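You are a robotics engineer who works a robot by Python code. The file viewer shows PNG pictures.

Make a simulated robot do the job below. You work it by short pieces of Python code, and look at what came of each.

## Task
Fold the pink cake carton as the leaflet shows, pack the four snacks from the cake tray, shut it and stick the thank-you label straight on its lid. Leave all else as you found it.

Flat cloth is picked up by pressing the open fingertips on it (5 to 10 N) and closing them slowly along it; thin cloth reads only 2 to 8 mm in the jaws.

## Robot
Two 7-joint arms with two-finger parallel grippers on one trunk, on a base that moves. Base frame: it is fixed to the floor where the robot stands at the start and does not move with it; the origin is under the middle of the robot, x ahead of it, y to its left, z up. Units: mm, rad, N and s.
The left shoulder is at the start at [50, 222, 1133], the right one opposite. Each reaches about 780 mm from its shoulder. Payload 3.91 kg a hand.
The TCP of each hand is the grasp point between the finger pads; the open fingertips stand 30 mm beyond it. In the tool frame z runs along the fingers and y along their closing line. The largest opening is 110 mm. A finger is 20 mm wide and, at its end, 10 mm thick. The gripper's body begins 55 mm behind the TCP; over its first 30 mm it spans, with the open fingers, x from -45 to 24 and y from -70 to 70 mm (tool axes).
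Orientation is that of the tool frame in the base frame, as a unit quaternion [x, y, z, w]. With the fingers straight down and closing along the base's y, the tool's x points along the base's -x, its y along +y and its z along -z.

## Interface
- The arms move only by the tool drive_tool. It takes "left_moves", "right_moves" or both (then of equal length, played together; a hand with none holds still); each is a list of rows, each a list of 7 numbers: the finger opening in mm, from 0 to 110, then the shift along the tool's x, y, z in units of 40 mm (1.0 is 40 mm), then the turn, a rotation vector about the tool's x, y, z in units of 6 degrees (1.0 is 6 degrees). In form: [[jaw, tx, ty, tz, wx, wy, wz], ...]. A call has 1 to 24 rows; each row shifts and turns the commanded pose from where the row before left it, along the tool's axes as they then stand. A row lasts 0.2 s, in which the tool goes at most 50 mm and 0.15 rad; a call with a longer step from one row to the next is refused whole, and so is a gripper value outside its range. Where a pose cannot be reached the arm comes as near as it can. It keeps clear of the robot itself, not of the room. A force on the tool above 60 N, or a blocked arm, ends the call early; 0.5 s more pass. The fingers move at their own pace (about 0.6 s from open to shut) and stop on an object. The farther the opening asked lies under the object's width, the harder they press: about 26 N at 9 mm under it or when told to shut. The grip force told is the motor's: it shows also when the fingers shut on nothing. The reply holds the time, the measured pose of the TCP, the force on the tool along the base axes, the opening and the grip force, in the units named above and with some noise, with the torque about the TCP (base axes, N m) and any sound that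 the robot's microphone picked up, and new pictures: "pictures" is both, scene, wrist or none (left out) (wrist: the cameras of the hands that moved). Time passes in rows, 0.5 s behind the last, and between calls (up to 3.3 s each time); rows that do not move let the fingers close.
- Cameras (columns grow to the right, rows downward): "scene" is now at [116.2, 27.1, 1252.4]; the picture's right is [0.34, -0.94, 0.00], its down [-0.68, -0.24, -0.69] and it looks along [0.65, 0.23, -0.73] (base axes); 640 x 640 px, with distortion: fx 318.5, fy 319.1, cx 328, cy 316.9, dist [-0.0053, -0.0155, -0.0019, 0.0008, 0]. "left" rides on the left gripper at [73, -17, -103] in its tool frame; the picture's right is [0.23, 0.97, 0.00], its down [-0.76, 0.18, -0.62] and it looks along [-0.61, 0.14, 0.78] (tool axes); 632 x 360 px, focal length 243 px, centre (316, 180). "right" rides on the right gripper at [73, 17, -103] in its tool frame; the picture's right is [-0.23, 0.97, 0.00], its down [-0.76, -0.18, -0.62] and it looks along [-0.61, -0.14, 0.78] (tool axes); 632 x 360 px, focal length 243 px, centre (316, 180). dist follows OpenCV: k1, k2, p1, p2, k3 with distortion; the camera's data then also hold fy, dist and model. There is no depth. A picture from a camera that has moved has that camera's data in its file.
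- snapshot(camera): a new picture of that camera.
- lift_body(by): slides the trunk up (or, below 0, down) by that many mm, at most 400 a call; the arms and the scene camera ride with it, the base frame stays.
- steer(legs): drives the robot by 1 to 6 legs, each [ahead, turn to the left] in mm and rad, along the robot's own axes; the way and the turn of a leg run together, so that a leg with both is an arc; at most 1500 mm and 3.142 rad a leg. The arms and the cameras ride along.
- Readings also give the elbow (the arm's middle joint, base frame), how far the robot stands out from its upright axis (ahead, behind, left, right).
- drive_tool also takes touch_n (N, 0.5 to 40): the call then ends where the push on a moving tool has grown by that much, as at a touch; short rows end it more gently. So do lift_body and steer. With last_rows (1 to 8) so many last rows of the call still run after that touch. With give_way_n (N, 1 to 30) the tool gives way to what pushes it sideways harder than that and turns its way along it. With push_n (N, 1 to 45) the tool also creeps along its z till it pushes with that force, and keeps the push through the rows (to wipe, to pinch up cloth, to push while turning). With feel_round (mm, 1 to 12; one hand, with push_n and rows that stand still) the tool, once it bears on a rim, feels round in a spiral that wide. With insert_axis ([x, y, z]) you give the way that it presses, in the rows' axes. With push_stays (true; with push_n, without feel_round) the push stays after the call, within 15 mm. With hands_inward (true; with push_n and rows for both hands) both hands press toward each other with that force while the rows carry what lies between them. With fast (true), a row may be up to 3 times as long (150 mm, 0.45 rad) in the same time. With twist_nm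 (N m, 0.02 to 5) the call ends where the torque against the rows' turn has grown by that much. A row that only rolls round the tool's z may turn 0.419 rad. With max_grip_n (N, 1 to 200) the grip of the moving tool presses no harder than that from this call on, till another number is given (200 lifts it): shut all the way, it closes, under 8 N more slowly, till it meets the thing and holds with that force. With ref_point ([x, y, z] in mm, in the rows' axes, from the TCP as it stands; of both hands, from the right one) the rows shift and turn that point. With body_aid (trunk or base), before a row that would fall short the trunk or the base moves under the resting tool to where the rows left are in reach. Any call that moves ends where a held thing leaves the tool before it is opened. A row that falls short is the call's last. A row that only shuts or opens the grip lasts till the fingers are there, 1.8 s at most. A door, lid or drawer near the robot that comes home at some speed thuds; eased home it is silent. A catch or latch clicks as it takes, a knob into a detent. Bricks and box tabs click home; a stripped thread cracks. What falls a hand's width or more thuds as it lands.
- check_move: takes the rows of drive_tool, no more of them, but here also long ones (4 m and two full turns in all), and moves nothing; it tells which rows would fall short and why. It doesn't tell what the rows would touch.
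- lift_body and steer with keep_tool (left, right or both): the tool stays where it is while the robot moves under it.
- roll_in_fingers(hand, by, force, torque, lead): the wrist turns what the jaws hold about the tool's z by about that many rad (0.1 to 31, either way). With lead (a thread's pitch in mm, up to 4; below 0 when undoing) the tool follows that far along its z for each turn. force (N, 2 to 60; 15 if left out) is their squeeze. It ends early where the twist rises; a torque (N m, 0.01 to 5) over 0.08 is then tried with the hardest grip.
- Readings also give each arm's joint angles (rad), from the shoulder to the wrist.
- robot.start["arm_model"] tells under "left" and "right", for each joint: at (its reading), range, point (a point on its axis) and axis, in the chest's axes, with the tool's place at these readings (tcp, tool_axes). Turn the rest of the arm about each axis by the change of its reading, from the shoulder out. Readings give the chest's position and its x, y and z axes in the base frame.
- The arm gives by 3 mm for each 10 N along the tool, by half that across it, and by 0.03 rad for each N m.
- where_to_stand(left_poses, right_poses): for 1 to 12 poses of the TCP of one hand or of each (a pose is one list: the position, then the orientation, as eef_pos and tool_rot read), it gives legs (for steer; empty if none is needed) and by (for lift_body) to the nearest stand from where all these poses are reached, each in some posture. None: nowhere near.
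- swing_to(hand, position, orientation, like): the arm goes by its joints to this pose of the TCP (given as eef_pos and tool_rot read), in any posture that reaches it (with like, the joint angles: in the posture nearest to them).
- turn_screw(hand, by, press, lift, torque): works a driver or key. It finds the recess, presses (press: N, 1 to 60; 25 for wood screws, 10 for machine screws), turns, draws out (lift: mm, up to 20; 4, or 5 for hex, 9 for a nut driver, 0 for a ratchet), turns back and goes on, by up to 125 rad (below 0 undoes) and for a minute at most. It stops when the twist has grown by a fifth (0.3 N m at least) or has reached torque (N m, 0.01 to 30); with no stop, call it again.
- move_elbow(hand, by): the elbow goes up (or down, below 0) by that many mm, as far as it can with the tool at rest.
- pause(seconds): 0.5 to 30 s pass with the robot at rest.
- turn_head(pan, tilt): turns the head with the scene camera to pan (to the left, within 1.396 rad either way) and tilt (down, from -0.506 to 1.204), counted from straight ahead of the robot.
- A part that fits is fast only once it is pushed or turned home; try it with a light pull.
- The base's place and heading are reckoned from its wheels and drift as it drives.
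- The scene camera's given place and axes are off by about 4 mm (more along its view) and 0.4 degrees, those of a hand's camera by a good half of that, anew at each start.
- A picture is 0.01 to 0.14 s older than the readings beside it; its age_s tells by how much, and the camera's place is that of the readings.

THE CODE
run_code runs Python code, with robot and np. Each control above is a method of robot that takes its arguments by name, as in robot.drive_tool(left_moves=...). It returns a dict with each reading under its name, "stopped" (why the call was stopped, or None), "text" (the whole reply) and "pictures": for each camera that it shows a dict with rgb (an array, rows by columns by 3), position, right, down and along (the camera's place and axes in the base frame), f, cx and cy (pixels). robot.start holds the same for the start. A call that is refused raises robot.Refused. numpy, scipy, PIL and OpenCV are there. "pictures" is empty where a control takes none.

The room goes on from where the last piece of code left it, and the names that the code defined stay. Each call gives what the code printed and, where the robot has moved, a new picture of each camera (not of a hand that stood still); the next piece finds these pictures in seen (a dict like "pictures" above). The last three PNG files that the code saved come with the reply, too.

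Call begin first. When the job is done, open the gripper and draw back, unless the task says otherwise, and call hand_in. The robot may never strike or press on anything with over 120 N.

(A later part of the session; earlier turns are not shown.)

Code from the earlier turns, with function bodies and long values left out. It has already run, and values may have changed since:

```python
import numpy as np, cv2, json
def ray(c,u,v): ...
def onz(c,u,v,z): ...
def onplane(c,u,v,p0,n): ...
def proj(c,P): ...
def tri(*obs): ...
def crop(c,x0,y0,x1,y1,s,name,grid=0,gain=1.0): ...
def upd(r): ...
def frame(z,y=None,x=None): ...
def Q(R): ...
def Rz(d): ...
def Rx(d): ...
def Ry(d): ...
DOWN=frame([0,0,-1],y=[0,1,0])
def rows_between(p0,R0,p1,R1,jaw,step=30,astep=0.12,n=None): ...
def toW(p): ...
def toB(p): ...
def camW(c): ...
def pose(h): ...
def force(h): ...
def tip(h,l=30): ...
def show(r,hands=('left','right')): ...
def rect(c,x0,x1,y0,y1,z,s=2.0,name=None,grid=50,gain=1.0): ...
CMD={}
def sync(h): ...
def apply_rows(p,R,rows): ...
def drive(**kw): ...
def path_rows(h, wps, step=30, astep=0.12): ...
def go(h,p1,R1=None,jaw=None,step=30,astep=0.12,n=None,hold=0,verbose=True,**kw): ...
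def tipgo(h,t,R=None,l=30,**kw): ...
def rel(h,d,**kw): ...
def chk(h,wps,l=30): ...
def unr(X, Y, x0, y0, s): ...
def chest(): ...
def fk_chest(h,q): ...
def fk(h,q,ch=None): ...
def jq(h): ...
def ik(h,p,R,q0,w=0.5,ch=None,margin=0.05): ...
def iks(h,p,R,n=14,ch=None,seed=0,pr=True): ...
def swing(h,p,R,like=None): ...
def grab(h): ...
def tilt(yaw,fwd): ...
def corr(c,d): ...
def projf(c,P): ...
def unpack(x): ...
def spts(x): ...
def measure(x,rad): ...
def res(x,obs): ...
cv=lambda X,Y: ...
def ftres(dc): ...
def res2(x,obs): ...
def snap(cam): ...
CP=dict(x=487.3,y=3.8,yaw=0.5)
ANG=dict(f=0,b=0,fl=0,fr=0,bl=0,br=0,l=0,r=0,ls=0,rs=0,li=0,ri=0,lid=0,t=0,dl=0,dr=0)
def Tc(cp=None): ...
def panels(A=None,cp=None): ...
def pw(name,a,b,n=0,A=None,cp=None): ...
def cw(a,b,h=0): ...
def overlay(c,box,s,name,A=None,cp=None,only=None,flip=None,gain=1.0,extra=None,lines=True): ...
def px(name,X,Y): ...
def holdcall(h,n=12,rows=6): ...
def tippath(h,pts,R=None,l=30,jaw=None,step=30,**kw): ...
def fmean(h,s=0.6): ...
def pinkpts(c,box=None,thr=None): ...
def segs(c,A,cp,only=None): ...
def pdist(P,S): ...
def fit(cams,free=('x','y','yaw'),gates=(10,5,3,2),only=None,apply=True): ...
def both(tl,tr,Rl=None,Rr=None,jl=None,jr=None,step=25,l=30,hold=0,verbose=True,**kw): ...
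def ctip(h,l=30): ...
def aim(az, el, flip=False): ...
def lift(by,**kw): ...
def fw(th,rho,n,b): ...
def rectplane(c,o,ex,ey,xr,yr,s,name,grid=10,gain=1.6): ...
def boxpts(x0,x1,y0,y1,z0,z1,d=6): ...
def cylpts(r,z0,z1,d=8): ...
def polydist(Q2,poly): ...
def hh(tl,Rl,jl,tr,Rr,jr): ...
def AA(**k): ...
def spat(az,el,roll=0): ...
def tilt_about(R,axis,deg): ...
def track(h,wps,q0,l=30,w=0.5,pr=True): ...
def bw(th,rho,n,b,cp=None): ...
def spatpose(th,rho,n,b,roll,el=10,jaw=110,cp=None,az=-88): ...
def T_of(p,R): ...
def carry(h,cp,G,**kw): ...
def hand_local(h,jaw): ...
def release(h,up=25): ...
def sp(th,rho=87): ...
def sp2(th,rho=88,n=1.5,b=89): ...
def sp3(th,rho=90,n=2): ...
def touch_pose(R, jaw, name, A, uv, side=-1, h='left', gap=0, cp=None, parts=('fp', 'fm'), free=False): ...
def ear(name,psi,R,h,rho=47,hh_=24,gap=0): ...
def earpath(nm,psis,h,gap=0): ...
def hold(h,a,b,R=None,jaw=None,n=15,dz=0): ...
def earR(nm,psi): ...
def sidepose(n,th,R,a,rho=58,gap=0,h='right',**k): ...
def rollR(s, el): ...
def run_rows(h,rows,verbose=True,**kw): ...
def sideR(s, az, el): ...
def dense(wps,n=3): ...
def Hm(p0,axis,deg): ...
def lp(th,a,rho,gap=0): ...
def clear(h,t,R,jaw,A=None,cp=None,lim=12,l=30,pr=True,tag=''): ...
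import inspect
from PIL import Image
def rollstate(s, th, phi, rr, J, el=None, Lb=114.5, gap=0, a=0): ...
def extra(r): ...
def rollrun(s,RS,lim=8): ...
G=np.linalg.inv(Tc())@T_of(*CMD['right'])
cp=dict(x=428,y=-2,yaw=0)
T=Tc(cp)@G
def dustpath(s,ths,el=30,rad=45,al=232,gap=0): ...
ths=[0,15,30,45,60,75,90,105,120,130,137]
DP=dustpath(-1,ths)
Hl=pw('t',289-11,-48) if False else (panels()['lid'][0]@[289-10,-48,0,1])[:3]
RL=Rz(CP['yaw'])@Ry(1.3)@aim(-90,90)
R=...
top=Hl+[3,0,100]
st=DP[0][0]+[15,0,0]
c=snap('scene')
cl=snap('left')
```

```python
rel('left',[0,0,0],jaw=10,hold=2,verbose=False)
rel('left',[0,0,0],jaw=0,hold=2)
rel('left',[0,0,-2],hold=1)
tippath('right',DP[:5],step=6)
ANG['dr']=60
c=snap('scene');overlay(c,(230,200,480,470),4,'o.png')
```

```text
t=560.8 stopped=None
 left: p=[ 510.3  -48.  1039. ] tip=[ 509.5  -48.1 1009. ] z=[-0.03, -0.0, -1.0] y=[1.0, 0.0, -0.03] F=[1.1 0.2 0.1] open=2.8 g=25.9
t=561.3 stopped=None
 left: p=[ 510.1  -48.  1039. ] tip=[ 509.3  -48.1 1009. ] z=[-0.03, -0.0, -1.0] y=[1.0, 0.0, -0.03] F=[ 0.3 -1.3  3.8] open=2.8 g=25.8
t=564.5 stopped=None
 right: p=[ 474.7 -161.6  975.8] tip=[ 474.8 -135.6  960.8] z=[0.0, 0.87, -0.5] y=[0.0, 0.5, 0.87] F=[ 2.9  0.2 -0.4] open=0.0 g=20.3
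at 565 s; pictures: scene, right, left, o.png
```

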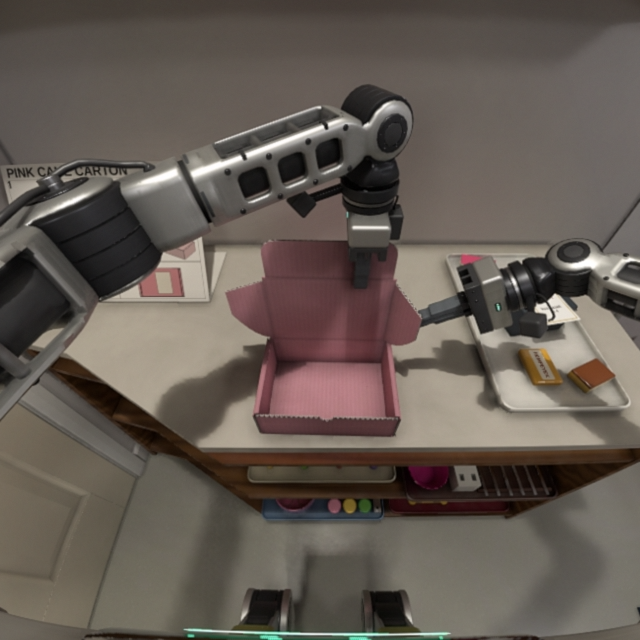

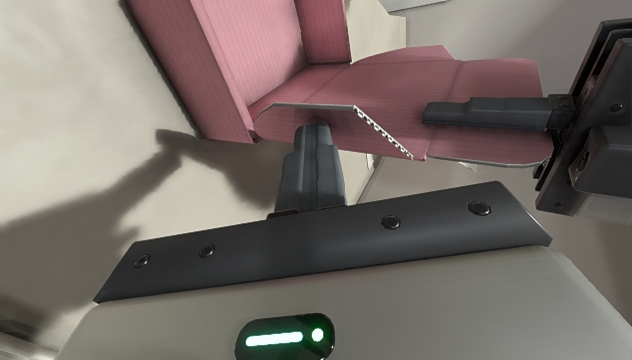

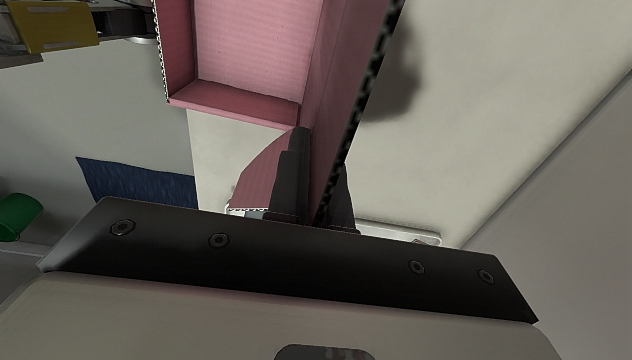

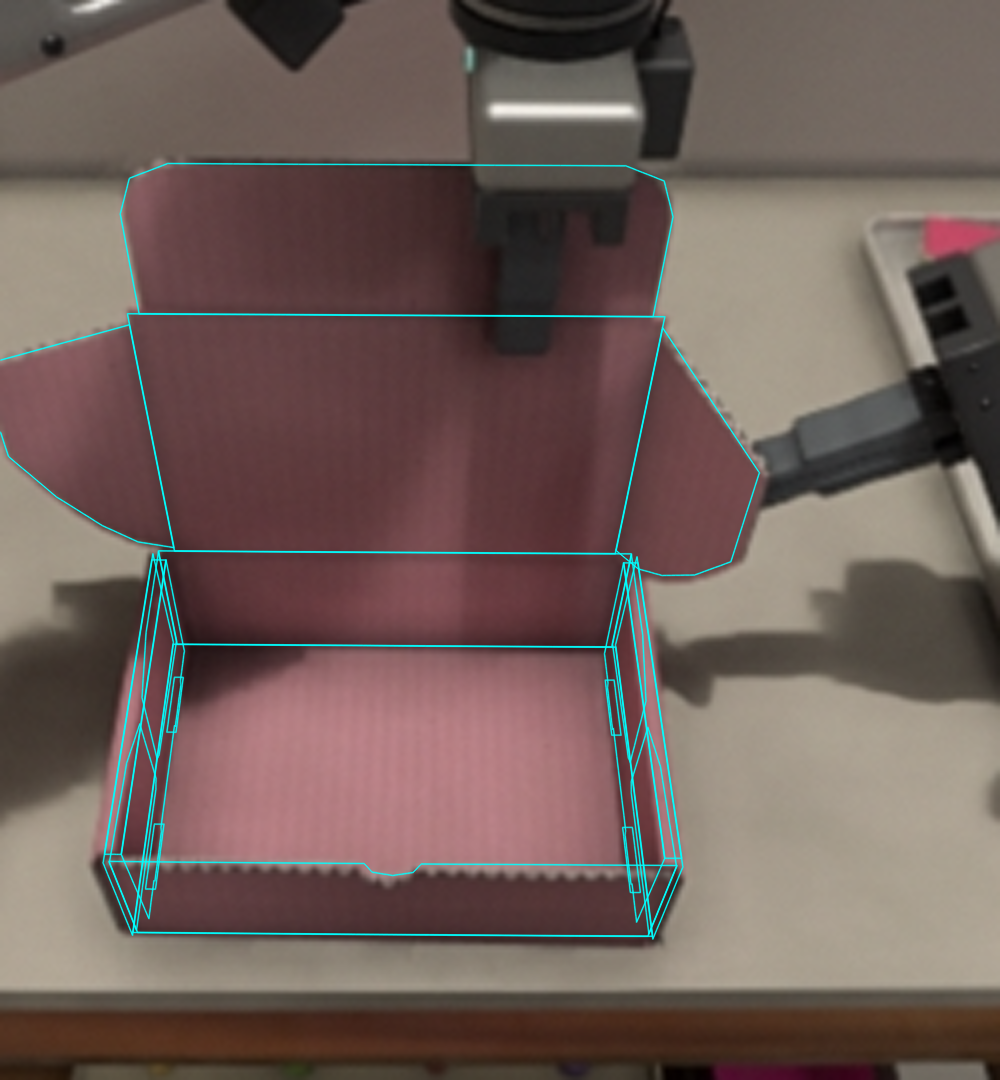

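```python
tippath('right',DP[5:],step=5)
ANG['dr']=135
c=snap('scene');fit([c],free=('x','y','yaw','dr'),gates=(6,4,3,2),apply=False);overlay(c,(230,200,480,470),3,'o.png')
tippath('right',[DP[9],DP[8],DP[7],DP[6],DP[5],(DP[5][0]+[0,-20,10],DP[5][1])],step=8)
ANG['dr']=93
c=snap('scene');fit([c],free=('x','y','yaw','dr'),gates=(6,4,3,2));overlay(c,(230,200,480,470),4,'o2.png')
```

```text
t=568.0 stopped=None
 right: p=[ 467.8 -106.4  975.9] tip=[467.7 -80.4 960.9] z=[-0.0, 0.87, -0.5] y=[0.0, 0.5, 0.87] F=[ 0.3 -4.1  0.5] open=0.0 g=20.6
{'x': 426.4, 'y': 0.3, 'yaw': -0.7, 'dr': 134.5} n [565] of [1364] med 0.57
t=570.6 stopped=None
 right: p=[ 468.2 -169.3  987.2] tip=[ 468.2 -143.3  972.2] z=[-0.0, 0.87, -0.5] y=[0.0, 0.5, 0.87] F=[ 0.4 -0.4  0.3] open=0.0 g=20.1
{'x': 425.7, 'y': -0.3, 'yaw': -0.2, 'dr': 90.1} n [531] of [1289] med 0.6
at 571 s; pictures: scene, right, o.png, o2.png
```

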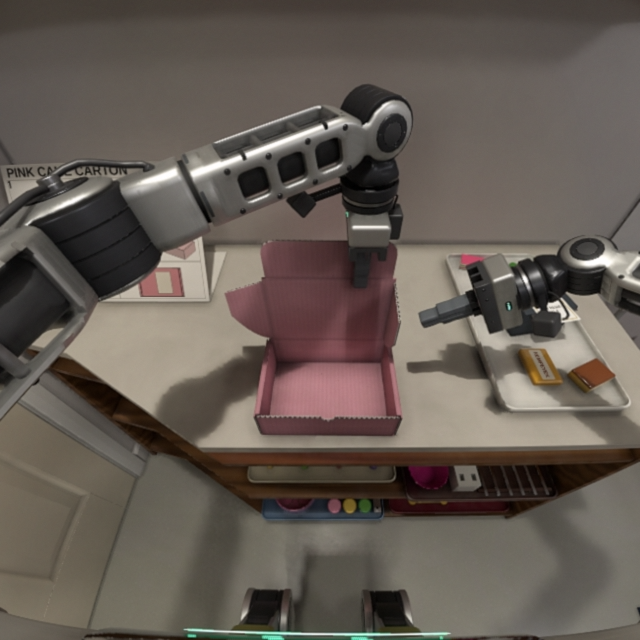

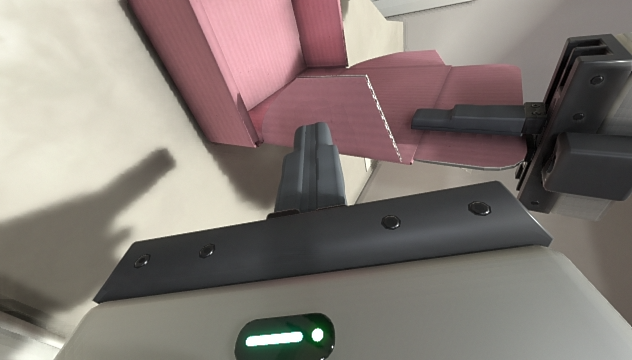

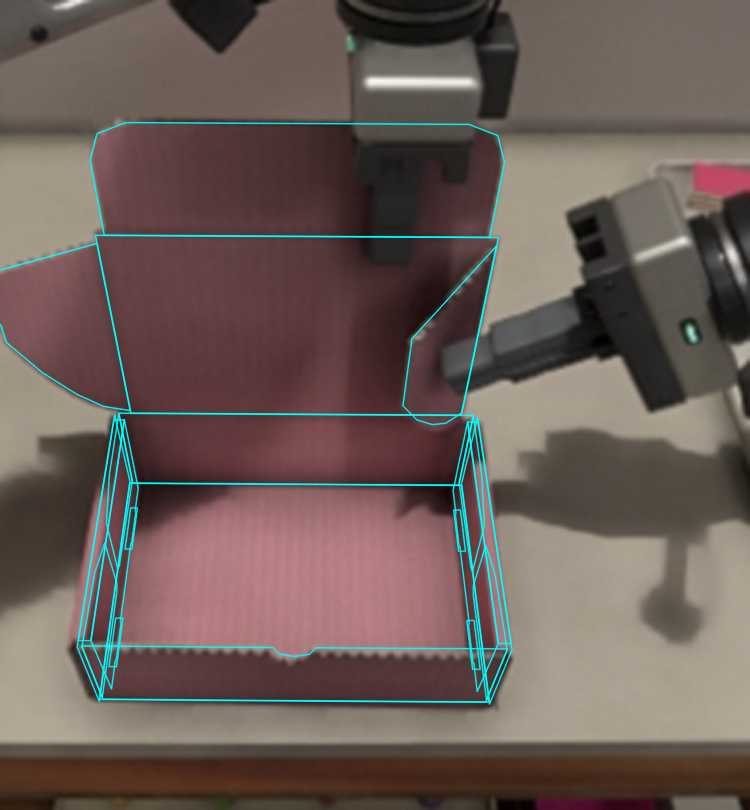

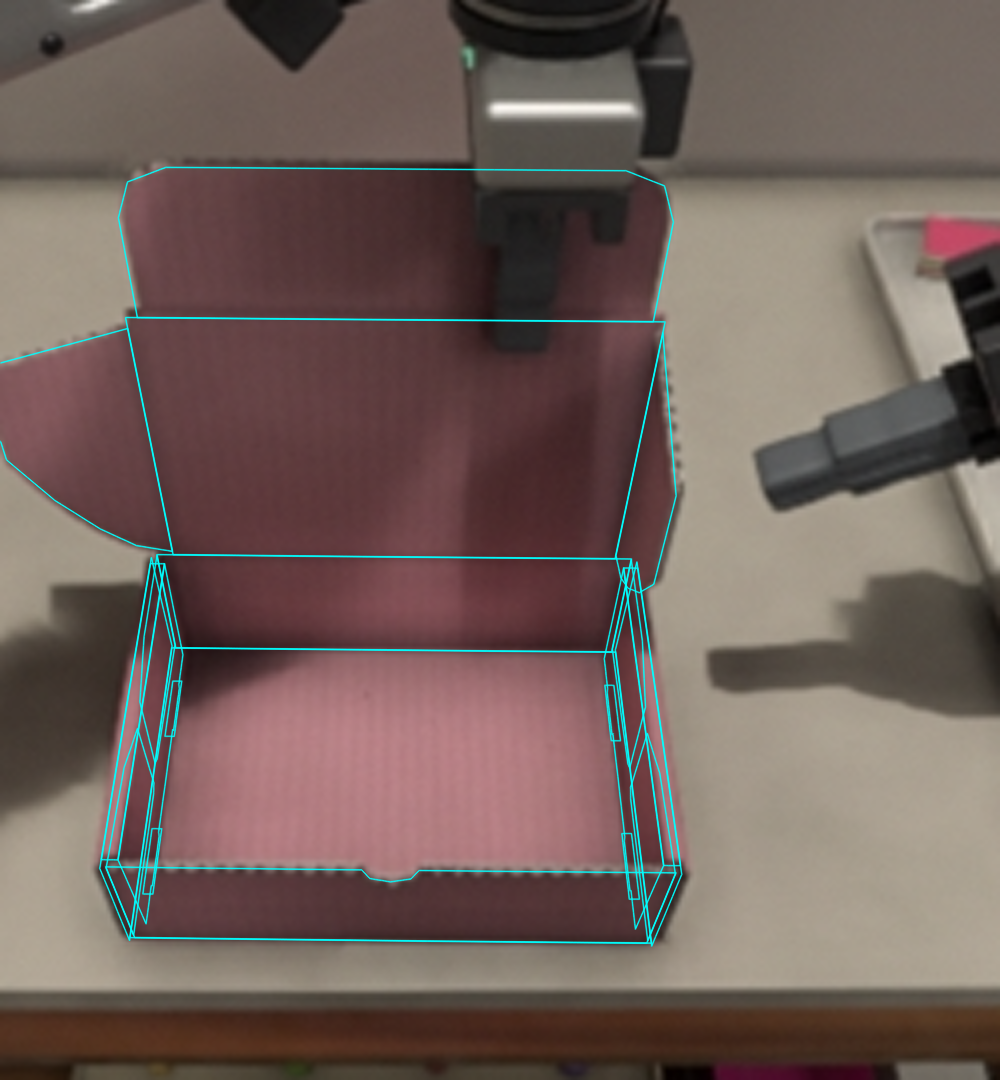

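```python
CP0=dict(CP);CP.update(x=428.5,y=-1.1,yaw=0.0)
DP2=dustpath(-1,[80,95,110,125,135,141,145])
for th,(t,R) in zip([141,145],DP2[-2:]):
    print(th,t.round(0),hh(Hl,RL,3,t,R,0),end=' ');clear('right',t,R,0,A=AA(dr=th),lim=15)
tippath('right',DP2,step=6)
tippath('right',DP2[::-1][1:]+[(DP2[0][0]+[0,-30,10],DP2[0][1])],step=8)
ANG['dr']=95
c=snap('scene');fit([c],free=('x','y','yaw','dr','b','lid'),gates=(6,4,3,2));overlay(c,(230,200,480,470),4,'o2.png')
```

```text
141 [470. -76. 961.] 42  fp-dr:0 fm-dr:3
145 [472. -73. 961.] 40  fp-dr:0 fm-dr:3
t=574.1 stopped=None
 right: p=[ 471.4 -103.   976. ] tip=[471.3 -77.1 960.9] z=[-0.0, 0.86, -0.5] y=[0.0, 0.5, 0.86] F=[-0.7 -4.6  0.3] open=0.0 g=20.9
t=577.1 stopped=None
 right: p=[ 466.4 -174.5  986.6] tip=[ 466.3 -148.6  971.5] z=[-0.0, 0.86, -0.5] y=[0.0, 0.5, 0.86] F=[-0.  -0.2  0. ] open=0.0 g=20.4
{'x': 425.4, 'y': -1.9, 'yaw': 0.7, 'dr': 98.8, 'b': 86.0, 'lid': 1.7} n [523] of [1296] med 0.4
at 577 s; pictures: scene, right, o2.png
```

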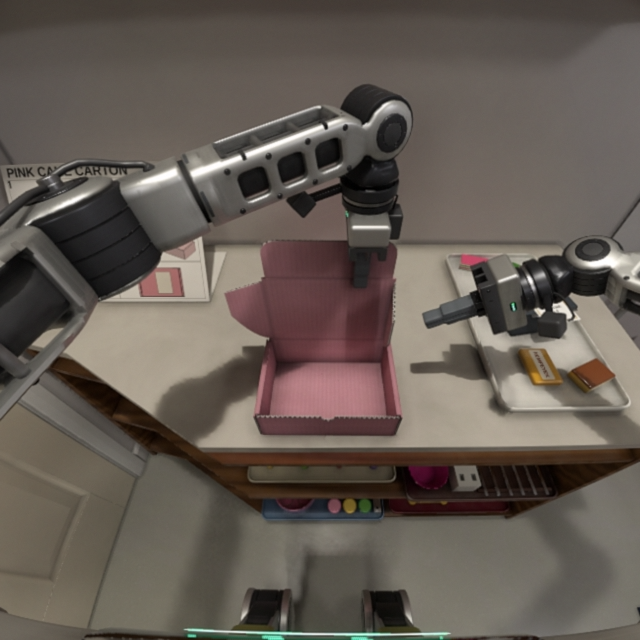

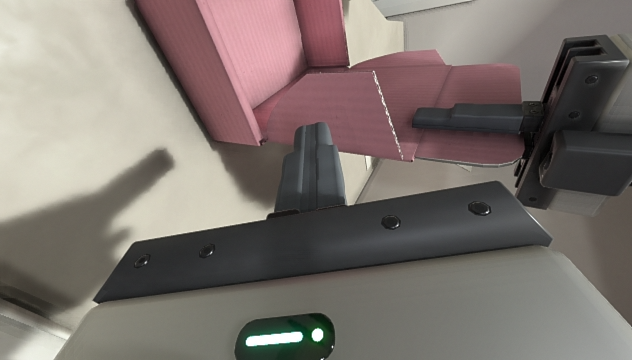

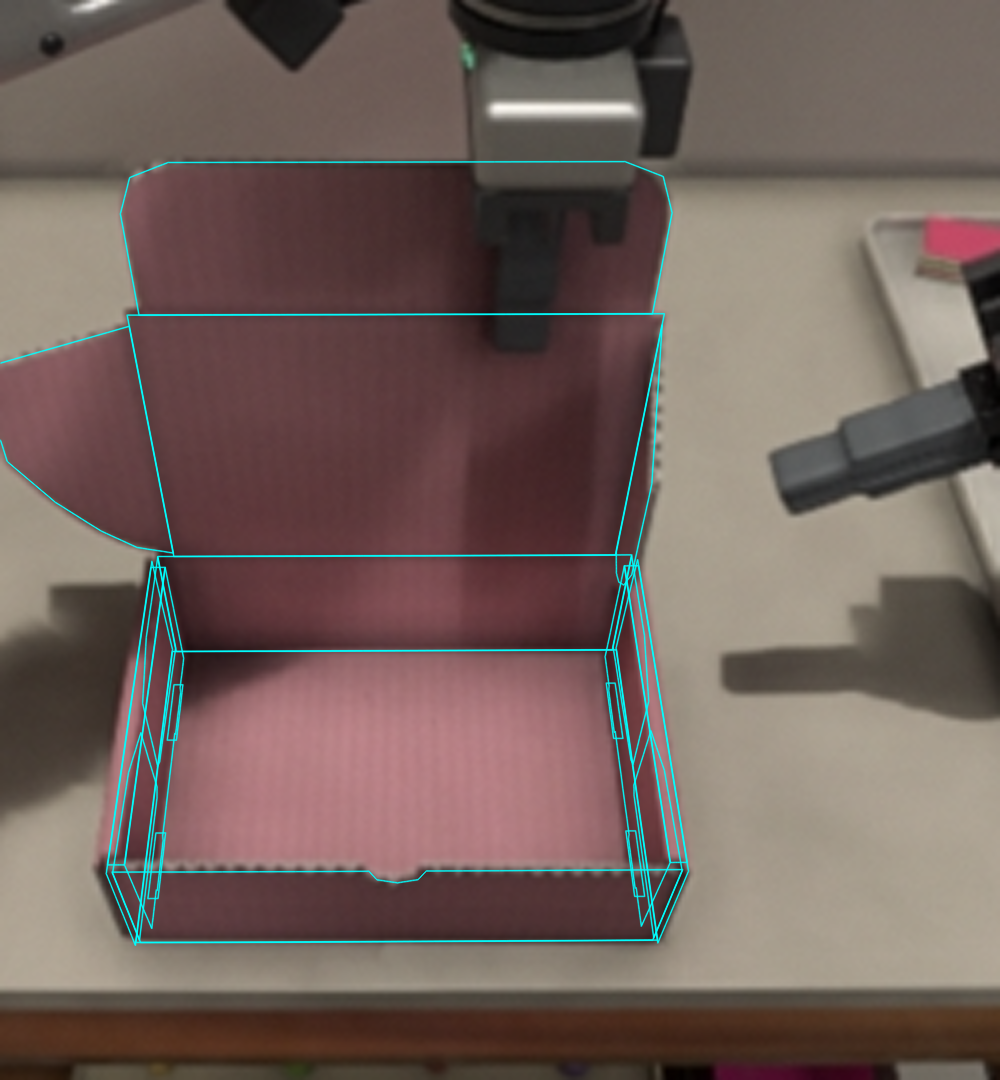

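```python
rel('left',[0,0,2],verbose=False)
rel('left',[0,0,0],jaw=40,hold=2,verbose=False)
tippath('left',[(Hl+[0,0,14],RL,40),(np.array([509,200,1022.]),RL,40),(np.array([450,240,1010.]),RL,40)],step=25)
c=snap('scene');CP.update(y=-0.8,yaw=0.2);fit([c],free=('x','y','yaw','dr','b','lid'),gates=(6,4,3,2))
Hr=(panels()['lid'][0]@[289-10,48,0,1])[:3];tl=90-ANG['b']-ANG['lid']
RR=Rz(CP['yaw'])@Ry(tl)@aim(90,90)
print(Hr,RR[:,2],panels()['lid'][0][:3,0])
Pr=[(np.array([450,-200,1020.]),rollR(-1,80),40),(np.array([Hr[0],-190,1024.]),RR,40),(Hr+[0,-60,16],RR,40),(Hr+[0,0,12],RR,40)]
for p in Pr+[(np.array([Hr[0],-100,1023.]),RR,40)]: clear('right',*p,lim=15)
chk('right',[(p[0],p[1]) for p in Pr])
DP=dustpath(1,[0,15,30,45,60,75,90,105,120,130,137,143]);st=DP[0][0]+[15,0,0]
Pl=[(np.array([450,260,1000.]),rollR(1,80),0),(st+[0,80,30],DP[0][1],0),(st,DP[0][1],0)]
for p in Pl: clear('left',*p,lim=25)
chk('left',[(p[0],p[1]) for p in Pl]+[DP[4],DP[-1]])
overlay(c,(200,200,480,470),3.5,'o2.png')
```

```text
t=581.7 stopped=None
 left: p=[ 450.5  240.3 1040.1] tip=[ 449.9  240.3 1010.1] z=[-0.02, -0.0, -1.0] y=[1.0, 0.0, -0.02] F=[ 0.1 -0.5  0.8] open=39.5 g=0.1
{'x': 424.9, 'y': -0.9, 'yaw': 0.2, 'dr': 98.1, 'b': 86.7, 'lid': 2.1} n [574] of [1362] med 0.35
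[ 505.    47.4 1006.9] [-0. -0. -1.] [0. 0. 1.]
 
 
 
 
 
every row is in reach
 
 
 fp-dl:15 fm-dl:14
every row is in reach
at 582 s; pictures: scene, left, o2.png
```

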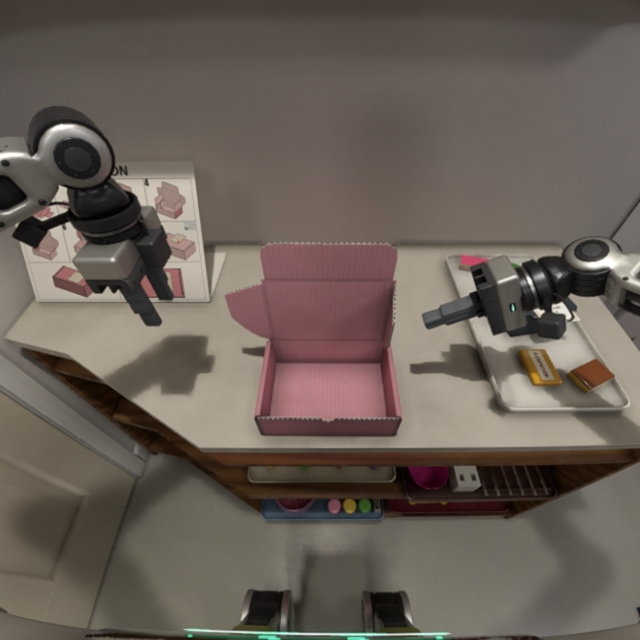

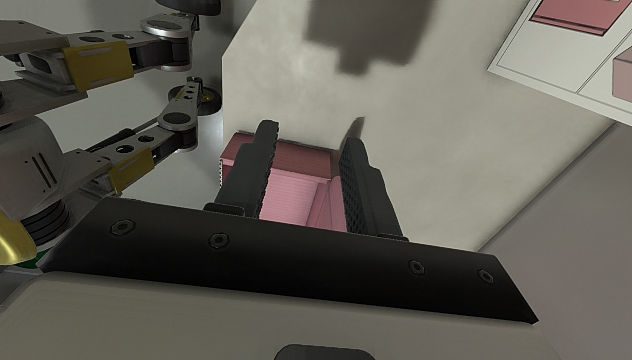

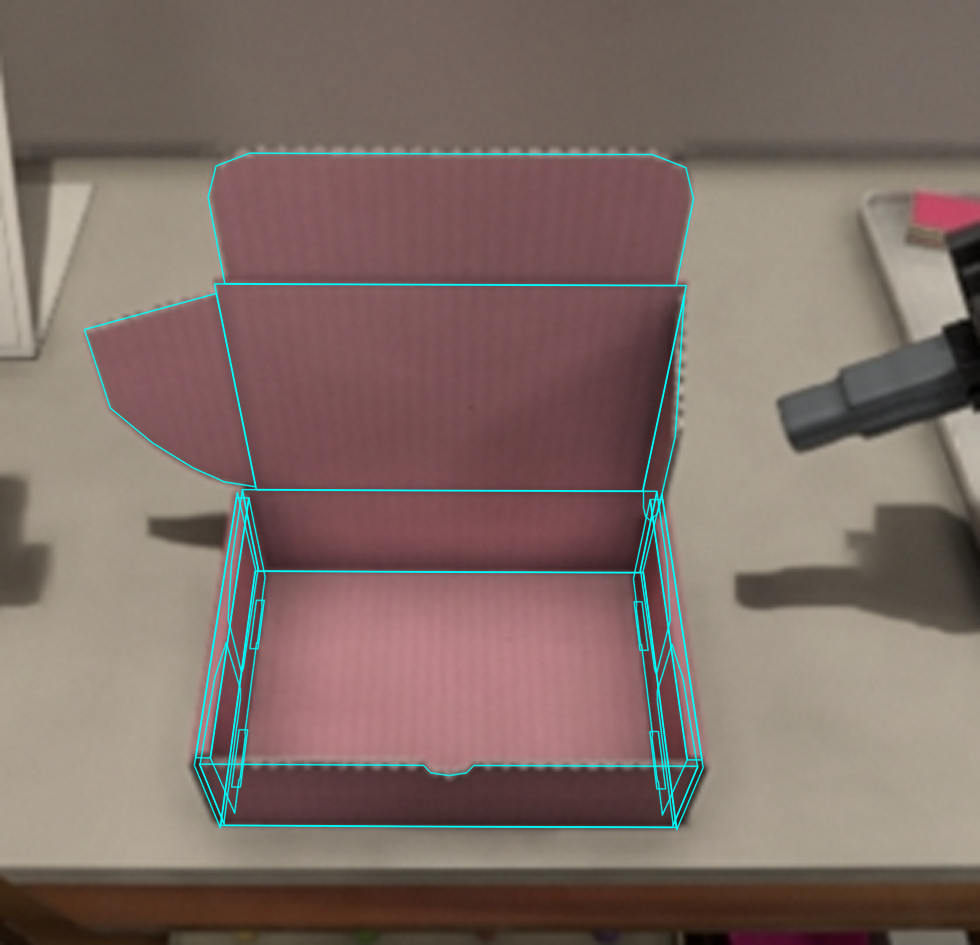

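```python
tippath('left',Pl,step=25)
tippath('right',Pr,step=25)
tipgo('right',Hr+[0,0,1],RR,step=4,jaw=40,verbose=False)
rel('right',[0,0,0],jaw=10,hold=2,verbose=False)
r=rel('right',[0,0,0],jaw=0,hold=2)
rel('right',[0,0,-2],hold=1)
assert 1.5<r['right_opening']<4
tippath('left',DP,step=6)
tippath('left',DP[::-1][1:7]+[(DP[5][0]+[0,30,10],DP[5][1])],step=8)
ANG['dl']=96
c=snap('scene');fit([c],free=('x','y','yaw','dl','b','lid'),gates=(6,4,3,2));overlay(c,(200,200,480,470),3.5,'o2.png')
```

```text
t=587.7 stopped=None
 left: p=[530.1 170.5 974.7] tip=[530.1 144.5 959.7] z=[0.0, -0.87, -0.5] y=[-0.01, 0.5, -0.87] F=[-0.8 -0.7 -0.2] open=0.1 g=20.3
t=595.3 stopped=None
 right: p=[ 504.7   47.6 1048.3] tip=[ 504.    47.6 1018.3] z=[-0.02, -0.0, -1.0] y=[-1.0, -0.0, 0.02] F=[ 0.2 -0.1  0.4] open=40.1 g=0.1
t=598.8 stopped=None
 right: p=[ 505.7   48.3 1038.8] tip=[ 505.1   48.4 1008.8] z=[-0.02, 0.0, -1.0] y=[-1.0, -0.0, 0.02] F=[ 0.8 -0.2  0.5] open=2.7 g=26.0
t=599.3 stopped=None
 right: p=[ 505.7   48.3 1038.8] tip=[ 505.1   48.4 1008.8] z=[-0.02, 0.0, -1.0] y=[-1.0, -0.0, 0.02] F=[-0.1  0.3  4.1] open=2.7 g=26.2
t=605.6 stopped=None
 left: p=[465.6  99.7 974.1] tip=[465.7  73.8 959.1] z=[0.0, -0.87, -0.5] y=[-0.0, 0.5, -0.87] F=[-0.2  3.4  0.1] open=0.1 g=19.9
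t=608.5 stopped=None
 left: p=[463.2 175.6 984. ] tip=[463.2 149.6 969. ] z=[0.0, -0.87, -0.5] y=[-0.0, 0.5, -0.87] F=[ 0.4 -0.1  0.1] open=0.1 g=20.0
{'x': 422.0, 'y': -1.7, 'yaw': 0.5, 'dl': 93.4, 'b': 81.8, 'lid': 7.2} n [525] of [1522] med 0.44
at 608 s; pictures: scene, right, left, o2.png
```

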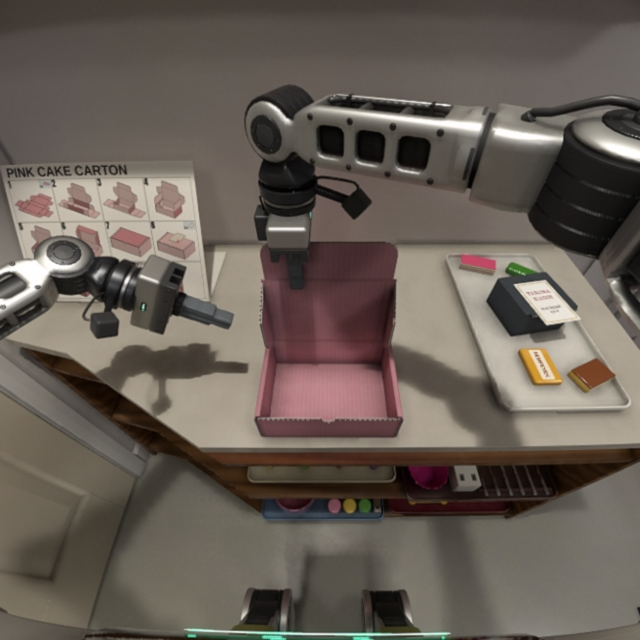

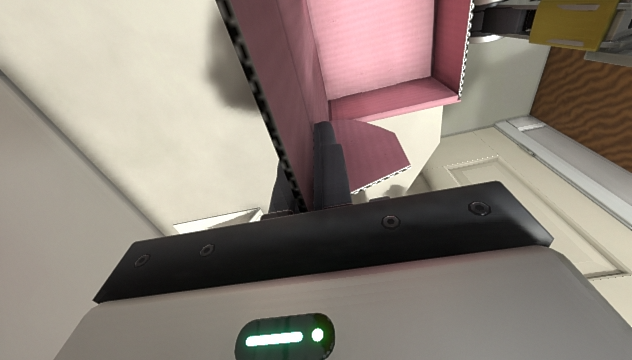

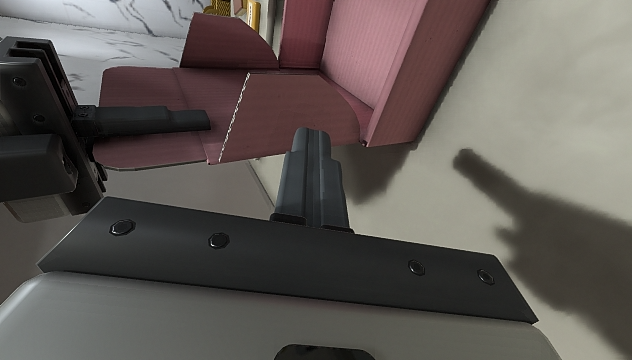

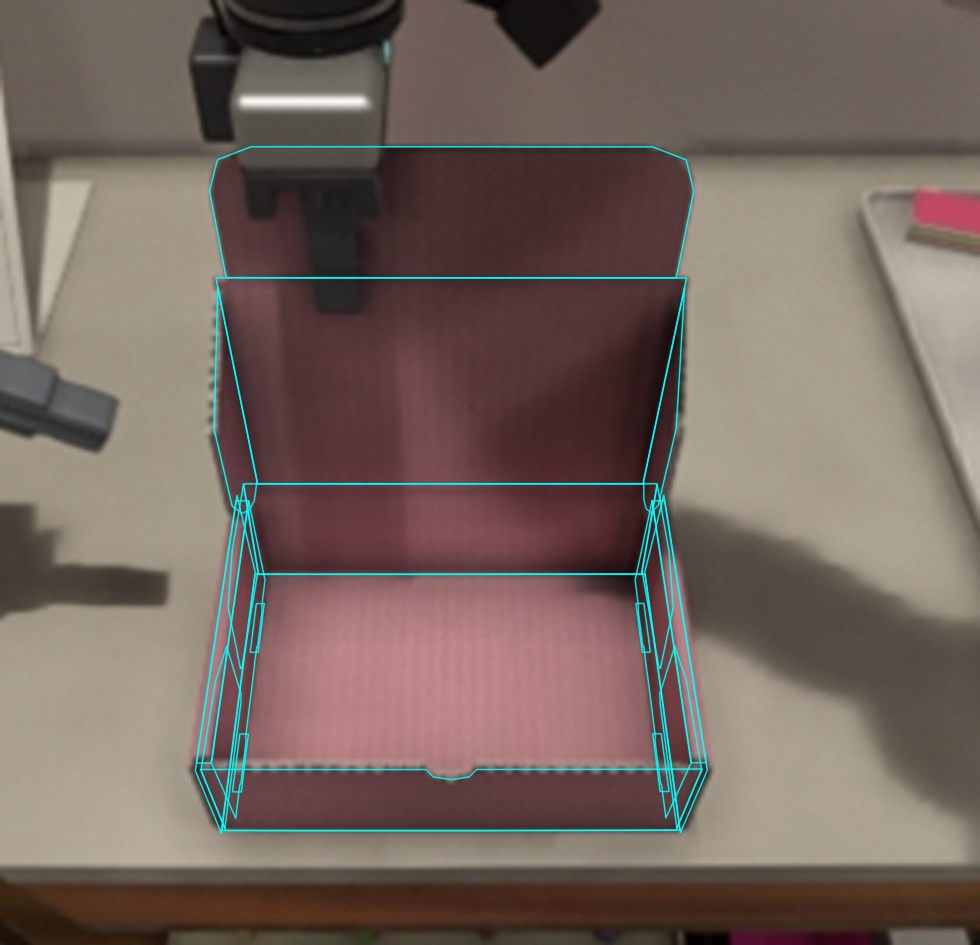

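```python
CP.update(x=424.9,y=-0.9,yaw=0.2);ANG.update(b=86.7,lid=2.1)
DP2=dustpath(1,[82,95,110,125,137,143,147.5])
tippath('left',DP2,step=6)
tippath('left',DP2[::-1][1:]+[(DP2[0][0]+[0,40,10],DP2[0][1])],step=8)
rel('right',[0,0,2],verbose=False)
rel('right',[0,0,0],jaw=40,hold=2,verbose=False)
tippath('right',[(Hr+[0,0,16],RR,40),(np.array([Hr[0],-190,1024.]),RR,40),(np.array([470,-300,1010.]),DOWN,40)],step=25)
ANG['dl']=96
c=snap('scene');fit([c],free=('x','y','yaw','dl','dr','b','lid'),gates=(6,4,3,2));overlay(c,(200,200,480,470),3.5,'o2.png')
cl=snap('left');overlay(cl,(100,0,532,300),2.5,'o1.png')
```

```text
t=612.3 stopped=None
 left: p=[467.4  97.6 975.9] tip=[467.5  71.6 960.8] z=[0.0, -0.86, -0.5] y=[-0.0, 0.5, -0.86] F=[-2.1  7.9 -0.1] open=0.1 g=20.2
t=616.0 stopped=None
 left: p=[460.3 180.7 985.8] tip=[460.3 154.7 970.8] z=[0.0, -0.87, -0.5] y=[0.0, 0.5, -0.87] F=[-0.1  1.1  0.4] open=0.1 g=20.3
t=623.2 stopped=None
 right: p=[ 468.7 -300.2 1040.2] tip=[ 468.8 -300.1 1010.2] z=[0.0, 0.0, -1.0] y=[0.0, 1.0, 0.0] F=[ 0.6  0.7 -1. ] open=39.4 g=0.1
{'x': 422.7, 'y': -1.5, 'yaw': 0.3, 'dl': 92.6, 'dr': 96.7, 'b': 78.3, 'lid': 12.6} n [563] of [1505] med 0.36
at 623 s; pictures: scene, right, left, o2.png, o1.png
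```

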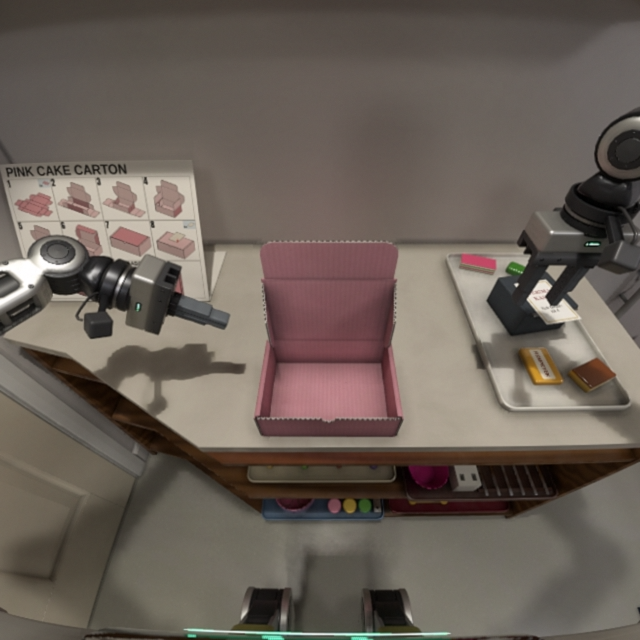

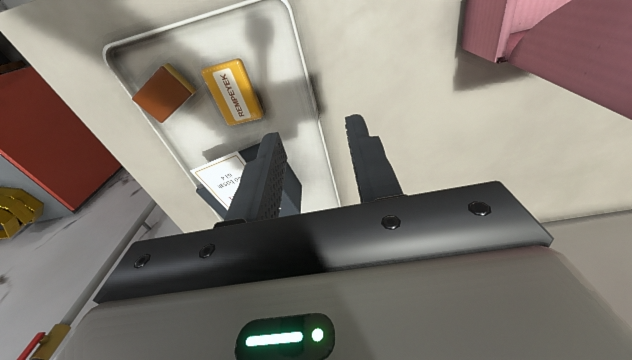

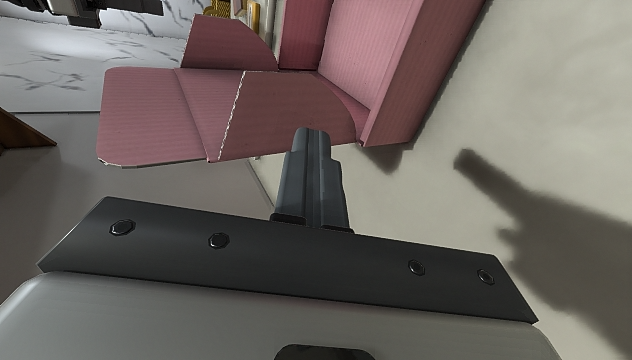

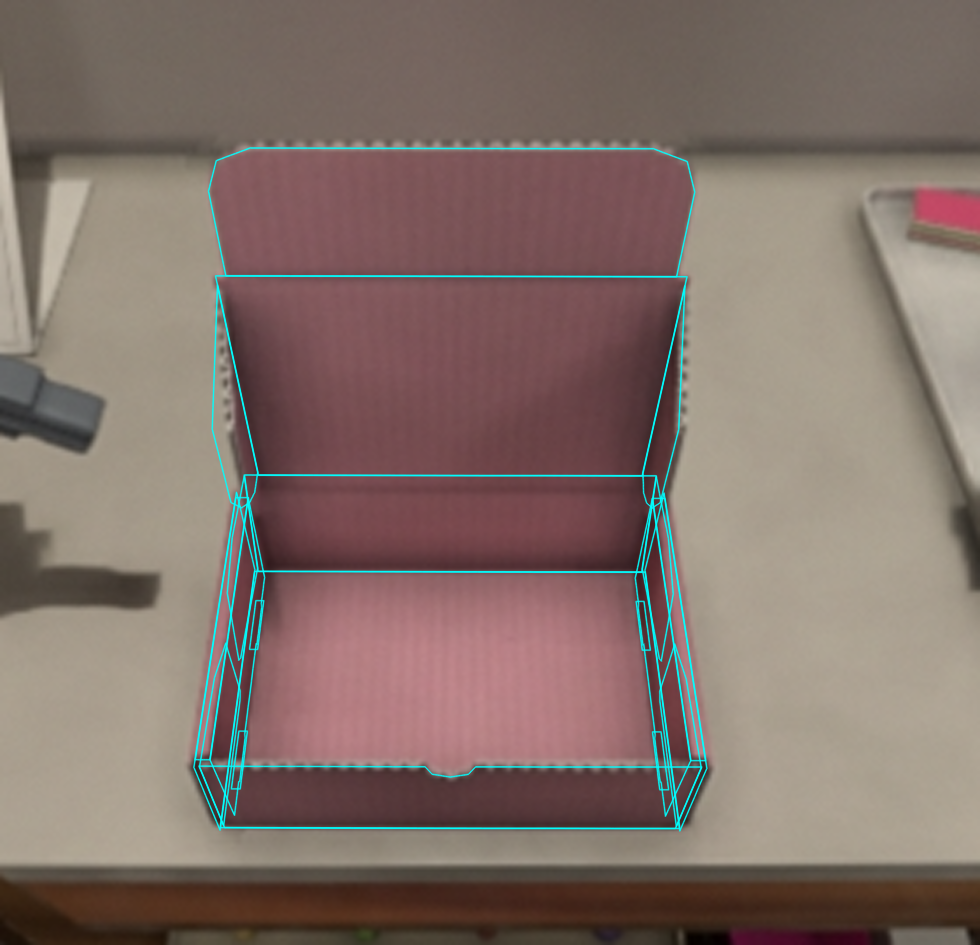

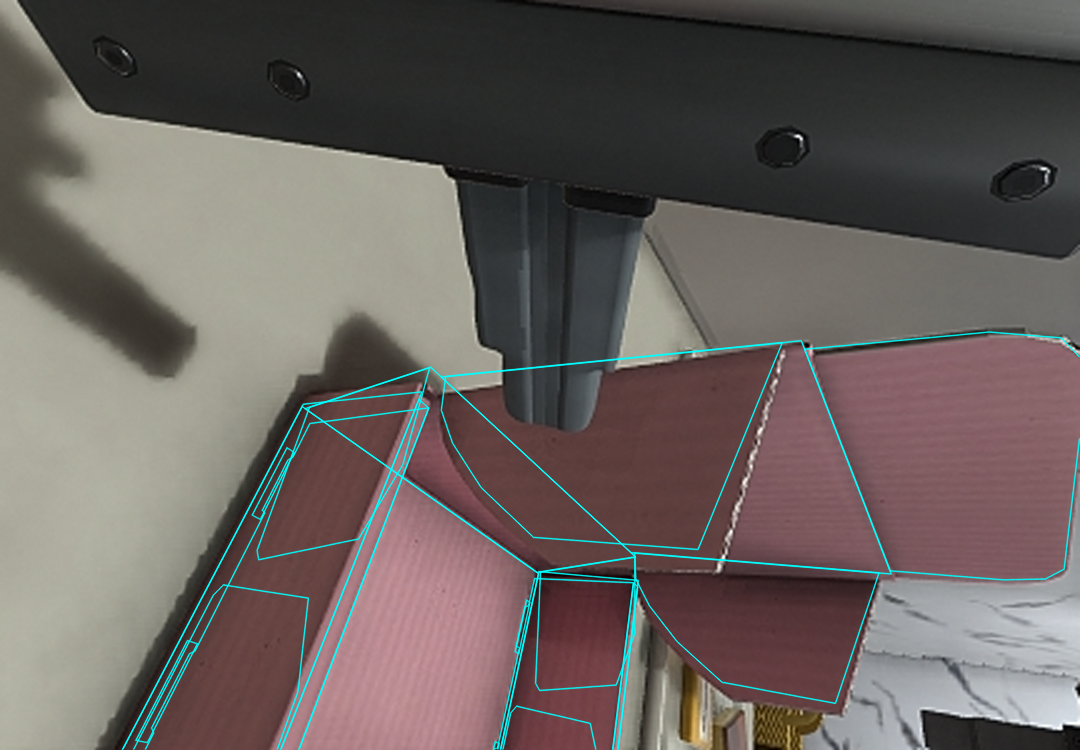

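```python
ANG.update(b=87.5,lid=0.5,dl=101,dr=97)
fit([c],free=('x','y','yaw','dl','dr','lid'),gates=(4,3,2))
overlay(cl,(100,0,532,300),2.5,'o1.png')
tipgo('left',np.array([400,260,1000.]),rollR(1,70),verbose=False)
tipgo('right',np.array([400,-300,1000.]),aim(-15,60),jaw=90)
A1=snap('right');S5=snap('scene')
rect(S5,370,880,-590,-280,815,2.2,'r1.png');rect(A1,370,880,-590,-280,815,2.2,'r2.png')
```

```text
{'x': 422.8, 'y': -1.5, 'yaw': 0.2, 'dl': 101.6, 'dr': 98.3, 'lid': 0.8} n [577] of [1505] med 0.46
t=626.4 stopped=None
 right: p=[ 386.5 -296.1 1026.2] tip=[ 400.9 -300.  1000.2] z=[0.48, -0.13, -0.87] y=[0.26, 0.97, -0.0] F=[ 0.2  0.8 -0.7] open=90.6 g=0.1
at 626 s; pictures: scene, right, left, o1.png, r1.png, r2.png
```

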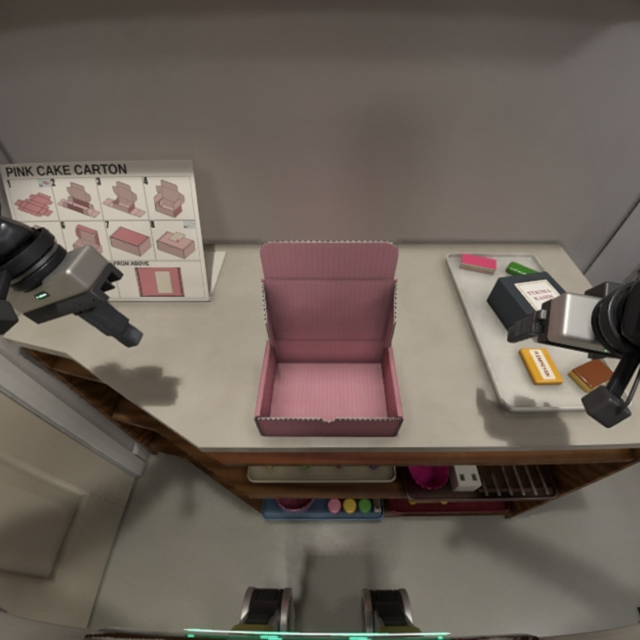

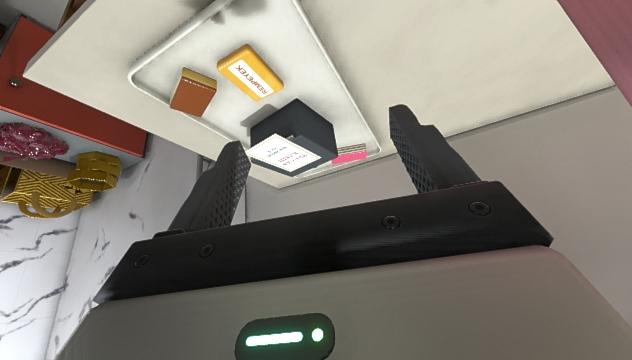

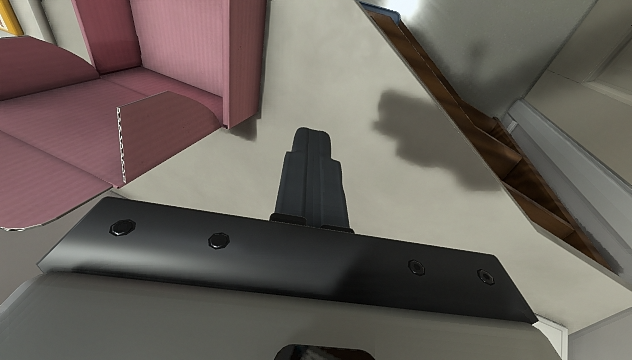

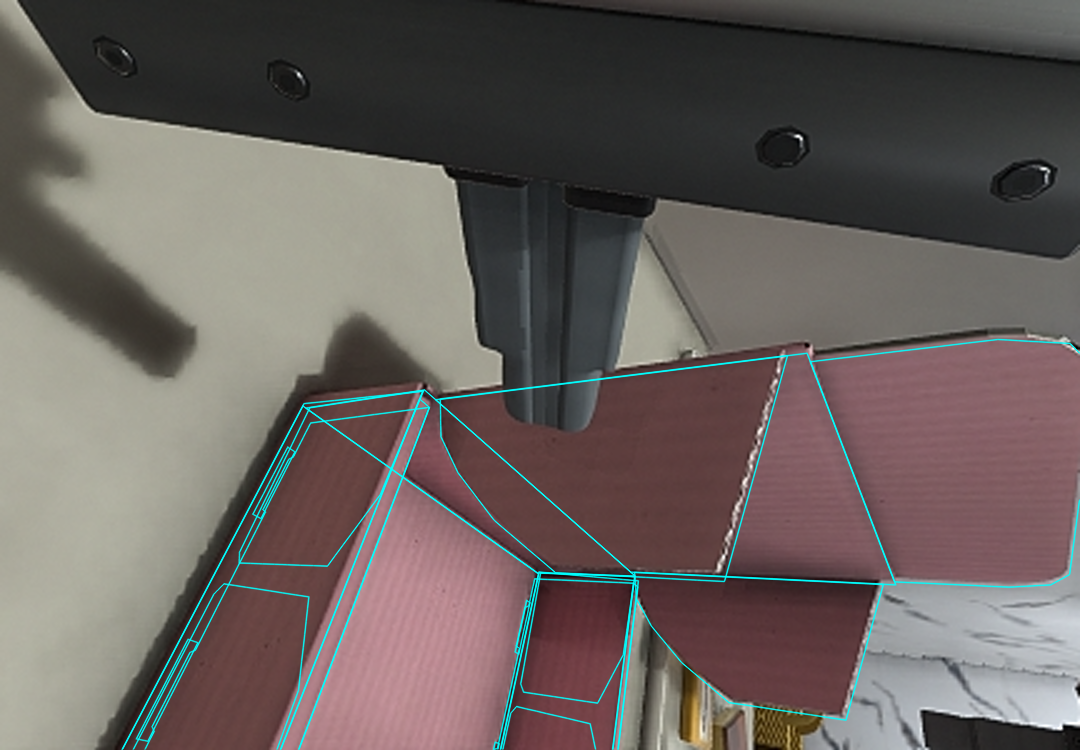

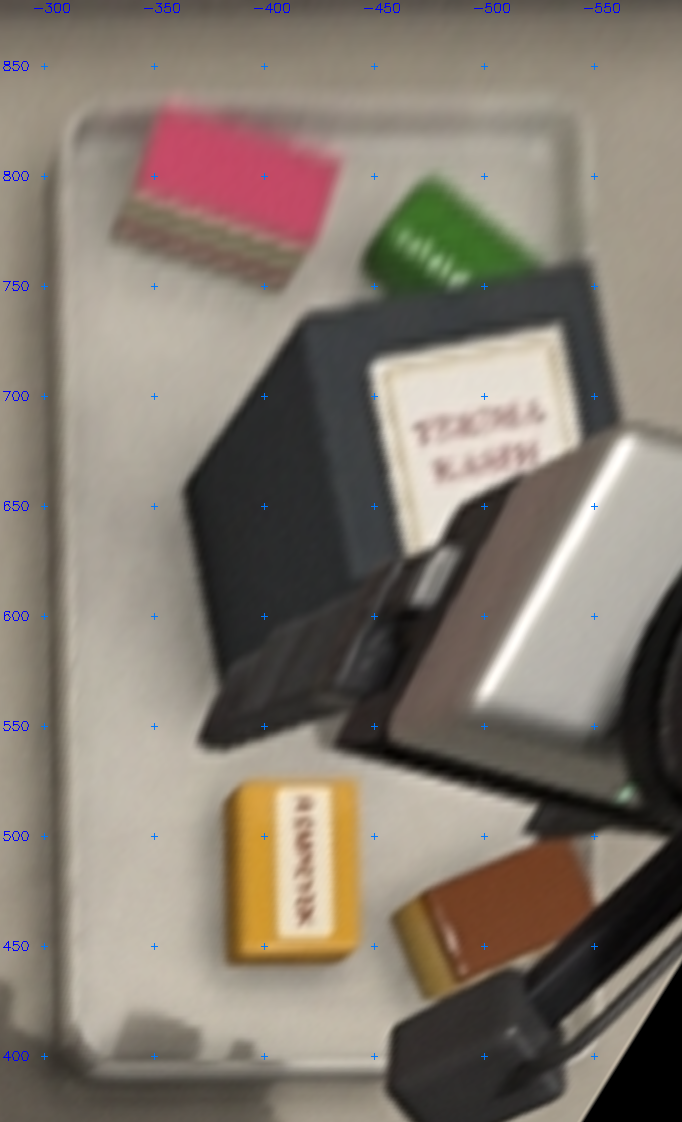

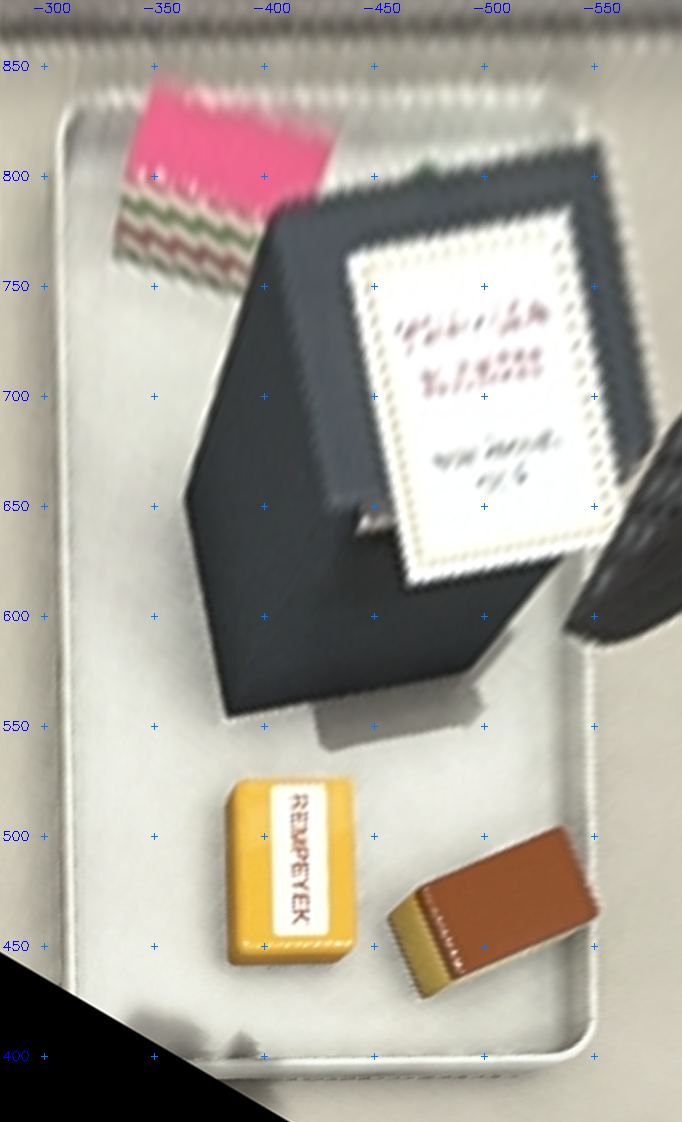

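```python
both([330,250,1020],[330,-270,1020],Rl=DOWN,Rr=DOWN,jl=40,jr=60)
r1=upd(robot.turn_head(pan=-1.39,tilt=0.9));a=r1['pictures']['scene']['rgb']
r2=upd(robot.turn_head(pan=1.39,tilt=0.9));b=r2['pictures']['scene']['rgb']
Image.fromarray(np.hstack([b,a])).save('lr.png')
r=upd(robot.turn_head(pan=0,tilt=0.85))
print(r['stands out'],r['robot x, y, heading'],jq('left'),jq('right'))
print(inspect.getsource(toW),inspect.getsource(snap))
```

```text
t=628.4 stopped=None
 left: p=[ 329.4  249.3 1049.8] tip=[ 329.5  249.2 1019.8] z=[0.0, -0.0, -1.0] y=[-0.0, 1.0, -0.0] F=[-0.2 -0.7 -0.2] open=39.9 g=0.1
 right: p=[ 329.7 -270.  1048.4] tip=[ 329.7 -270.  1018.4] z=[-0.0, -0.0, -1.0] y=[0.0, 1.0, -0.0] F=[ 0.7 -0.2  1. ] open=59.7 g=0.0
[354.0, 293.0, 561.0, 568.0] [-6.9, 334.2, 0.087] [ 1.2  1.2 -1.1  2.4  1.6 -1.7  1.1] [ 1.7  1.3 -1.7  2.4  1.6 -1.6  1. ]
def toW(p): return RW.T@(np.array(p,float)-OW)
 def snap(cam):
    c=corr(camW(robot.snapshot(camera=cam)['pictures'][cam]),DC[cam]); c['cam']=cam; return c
at 635 s; pictures: scene, right, left, lr.png
```

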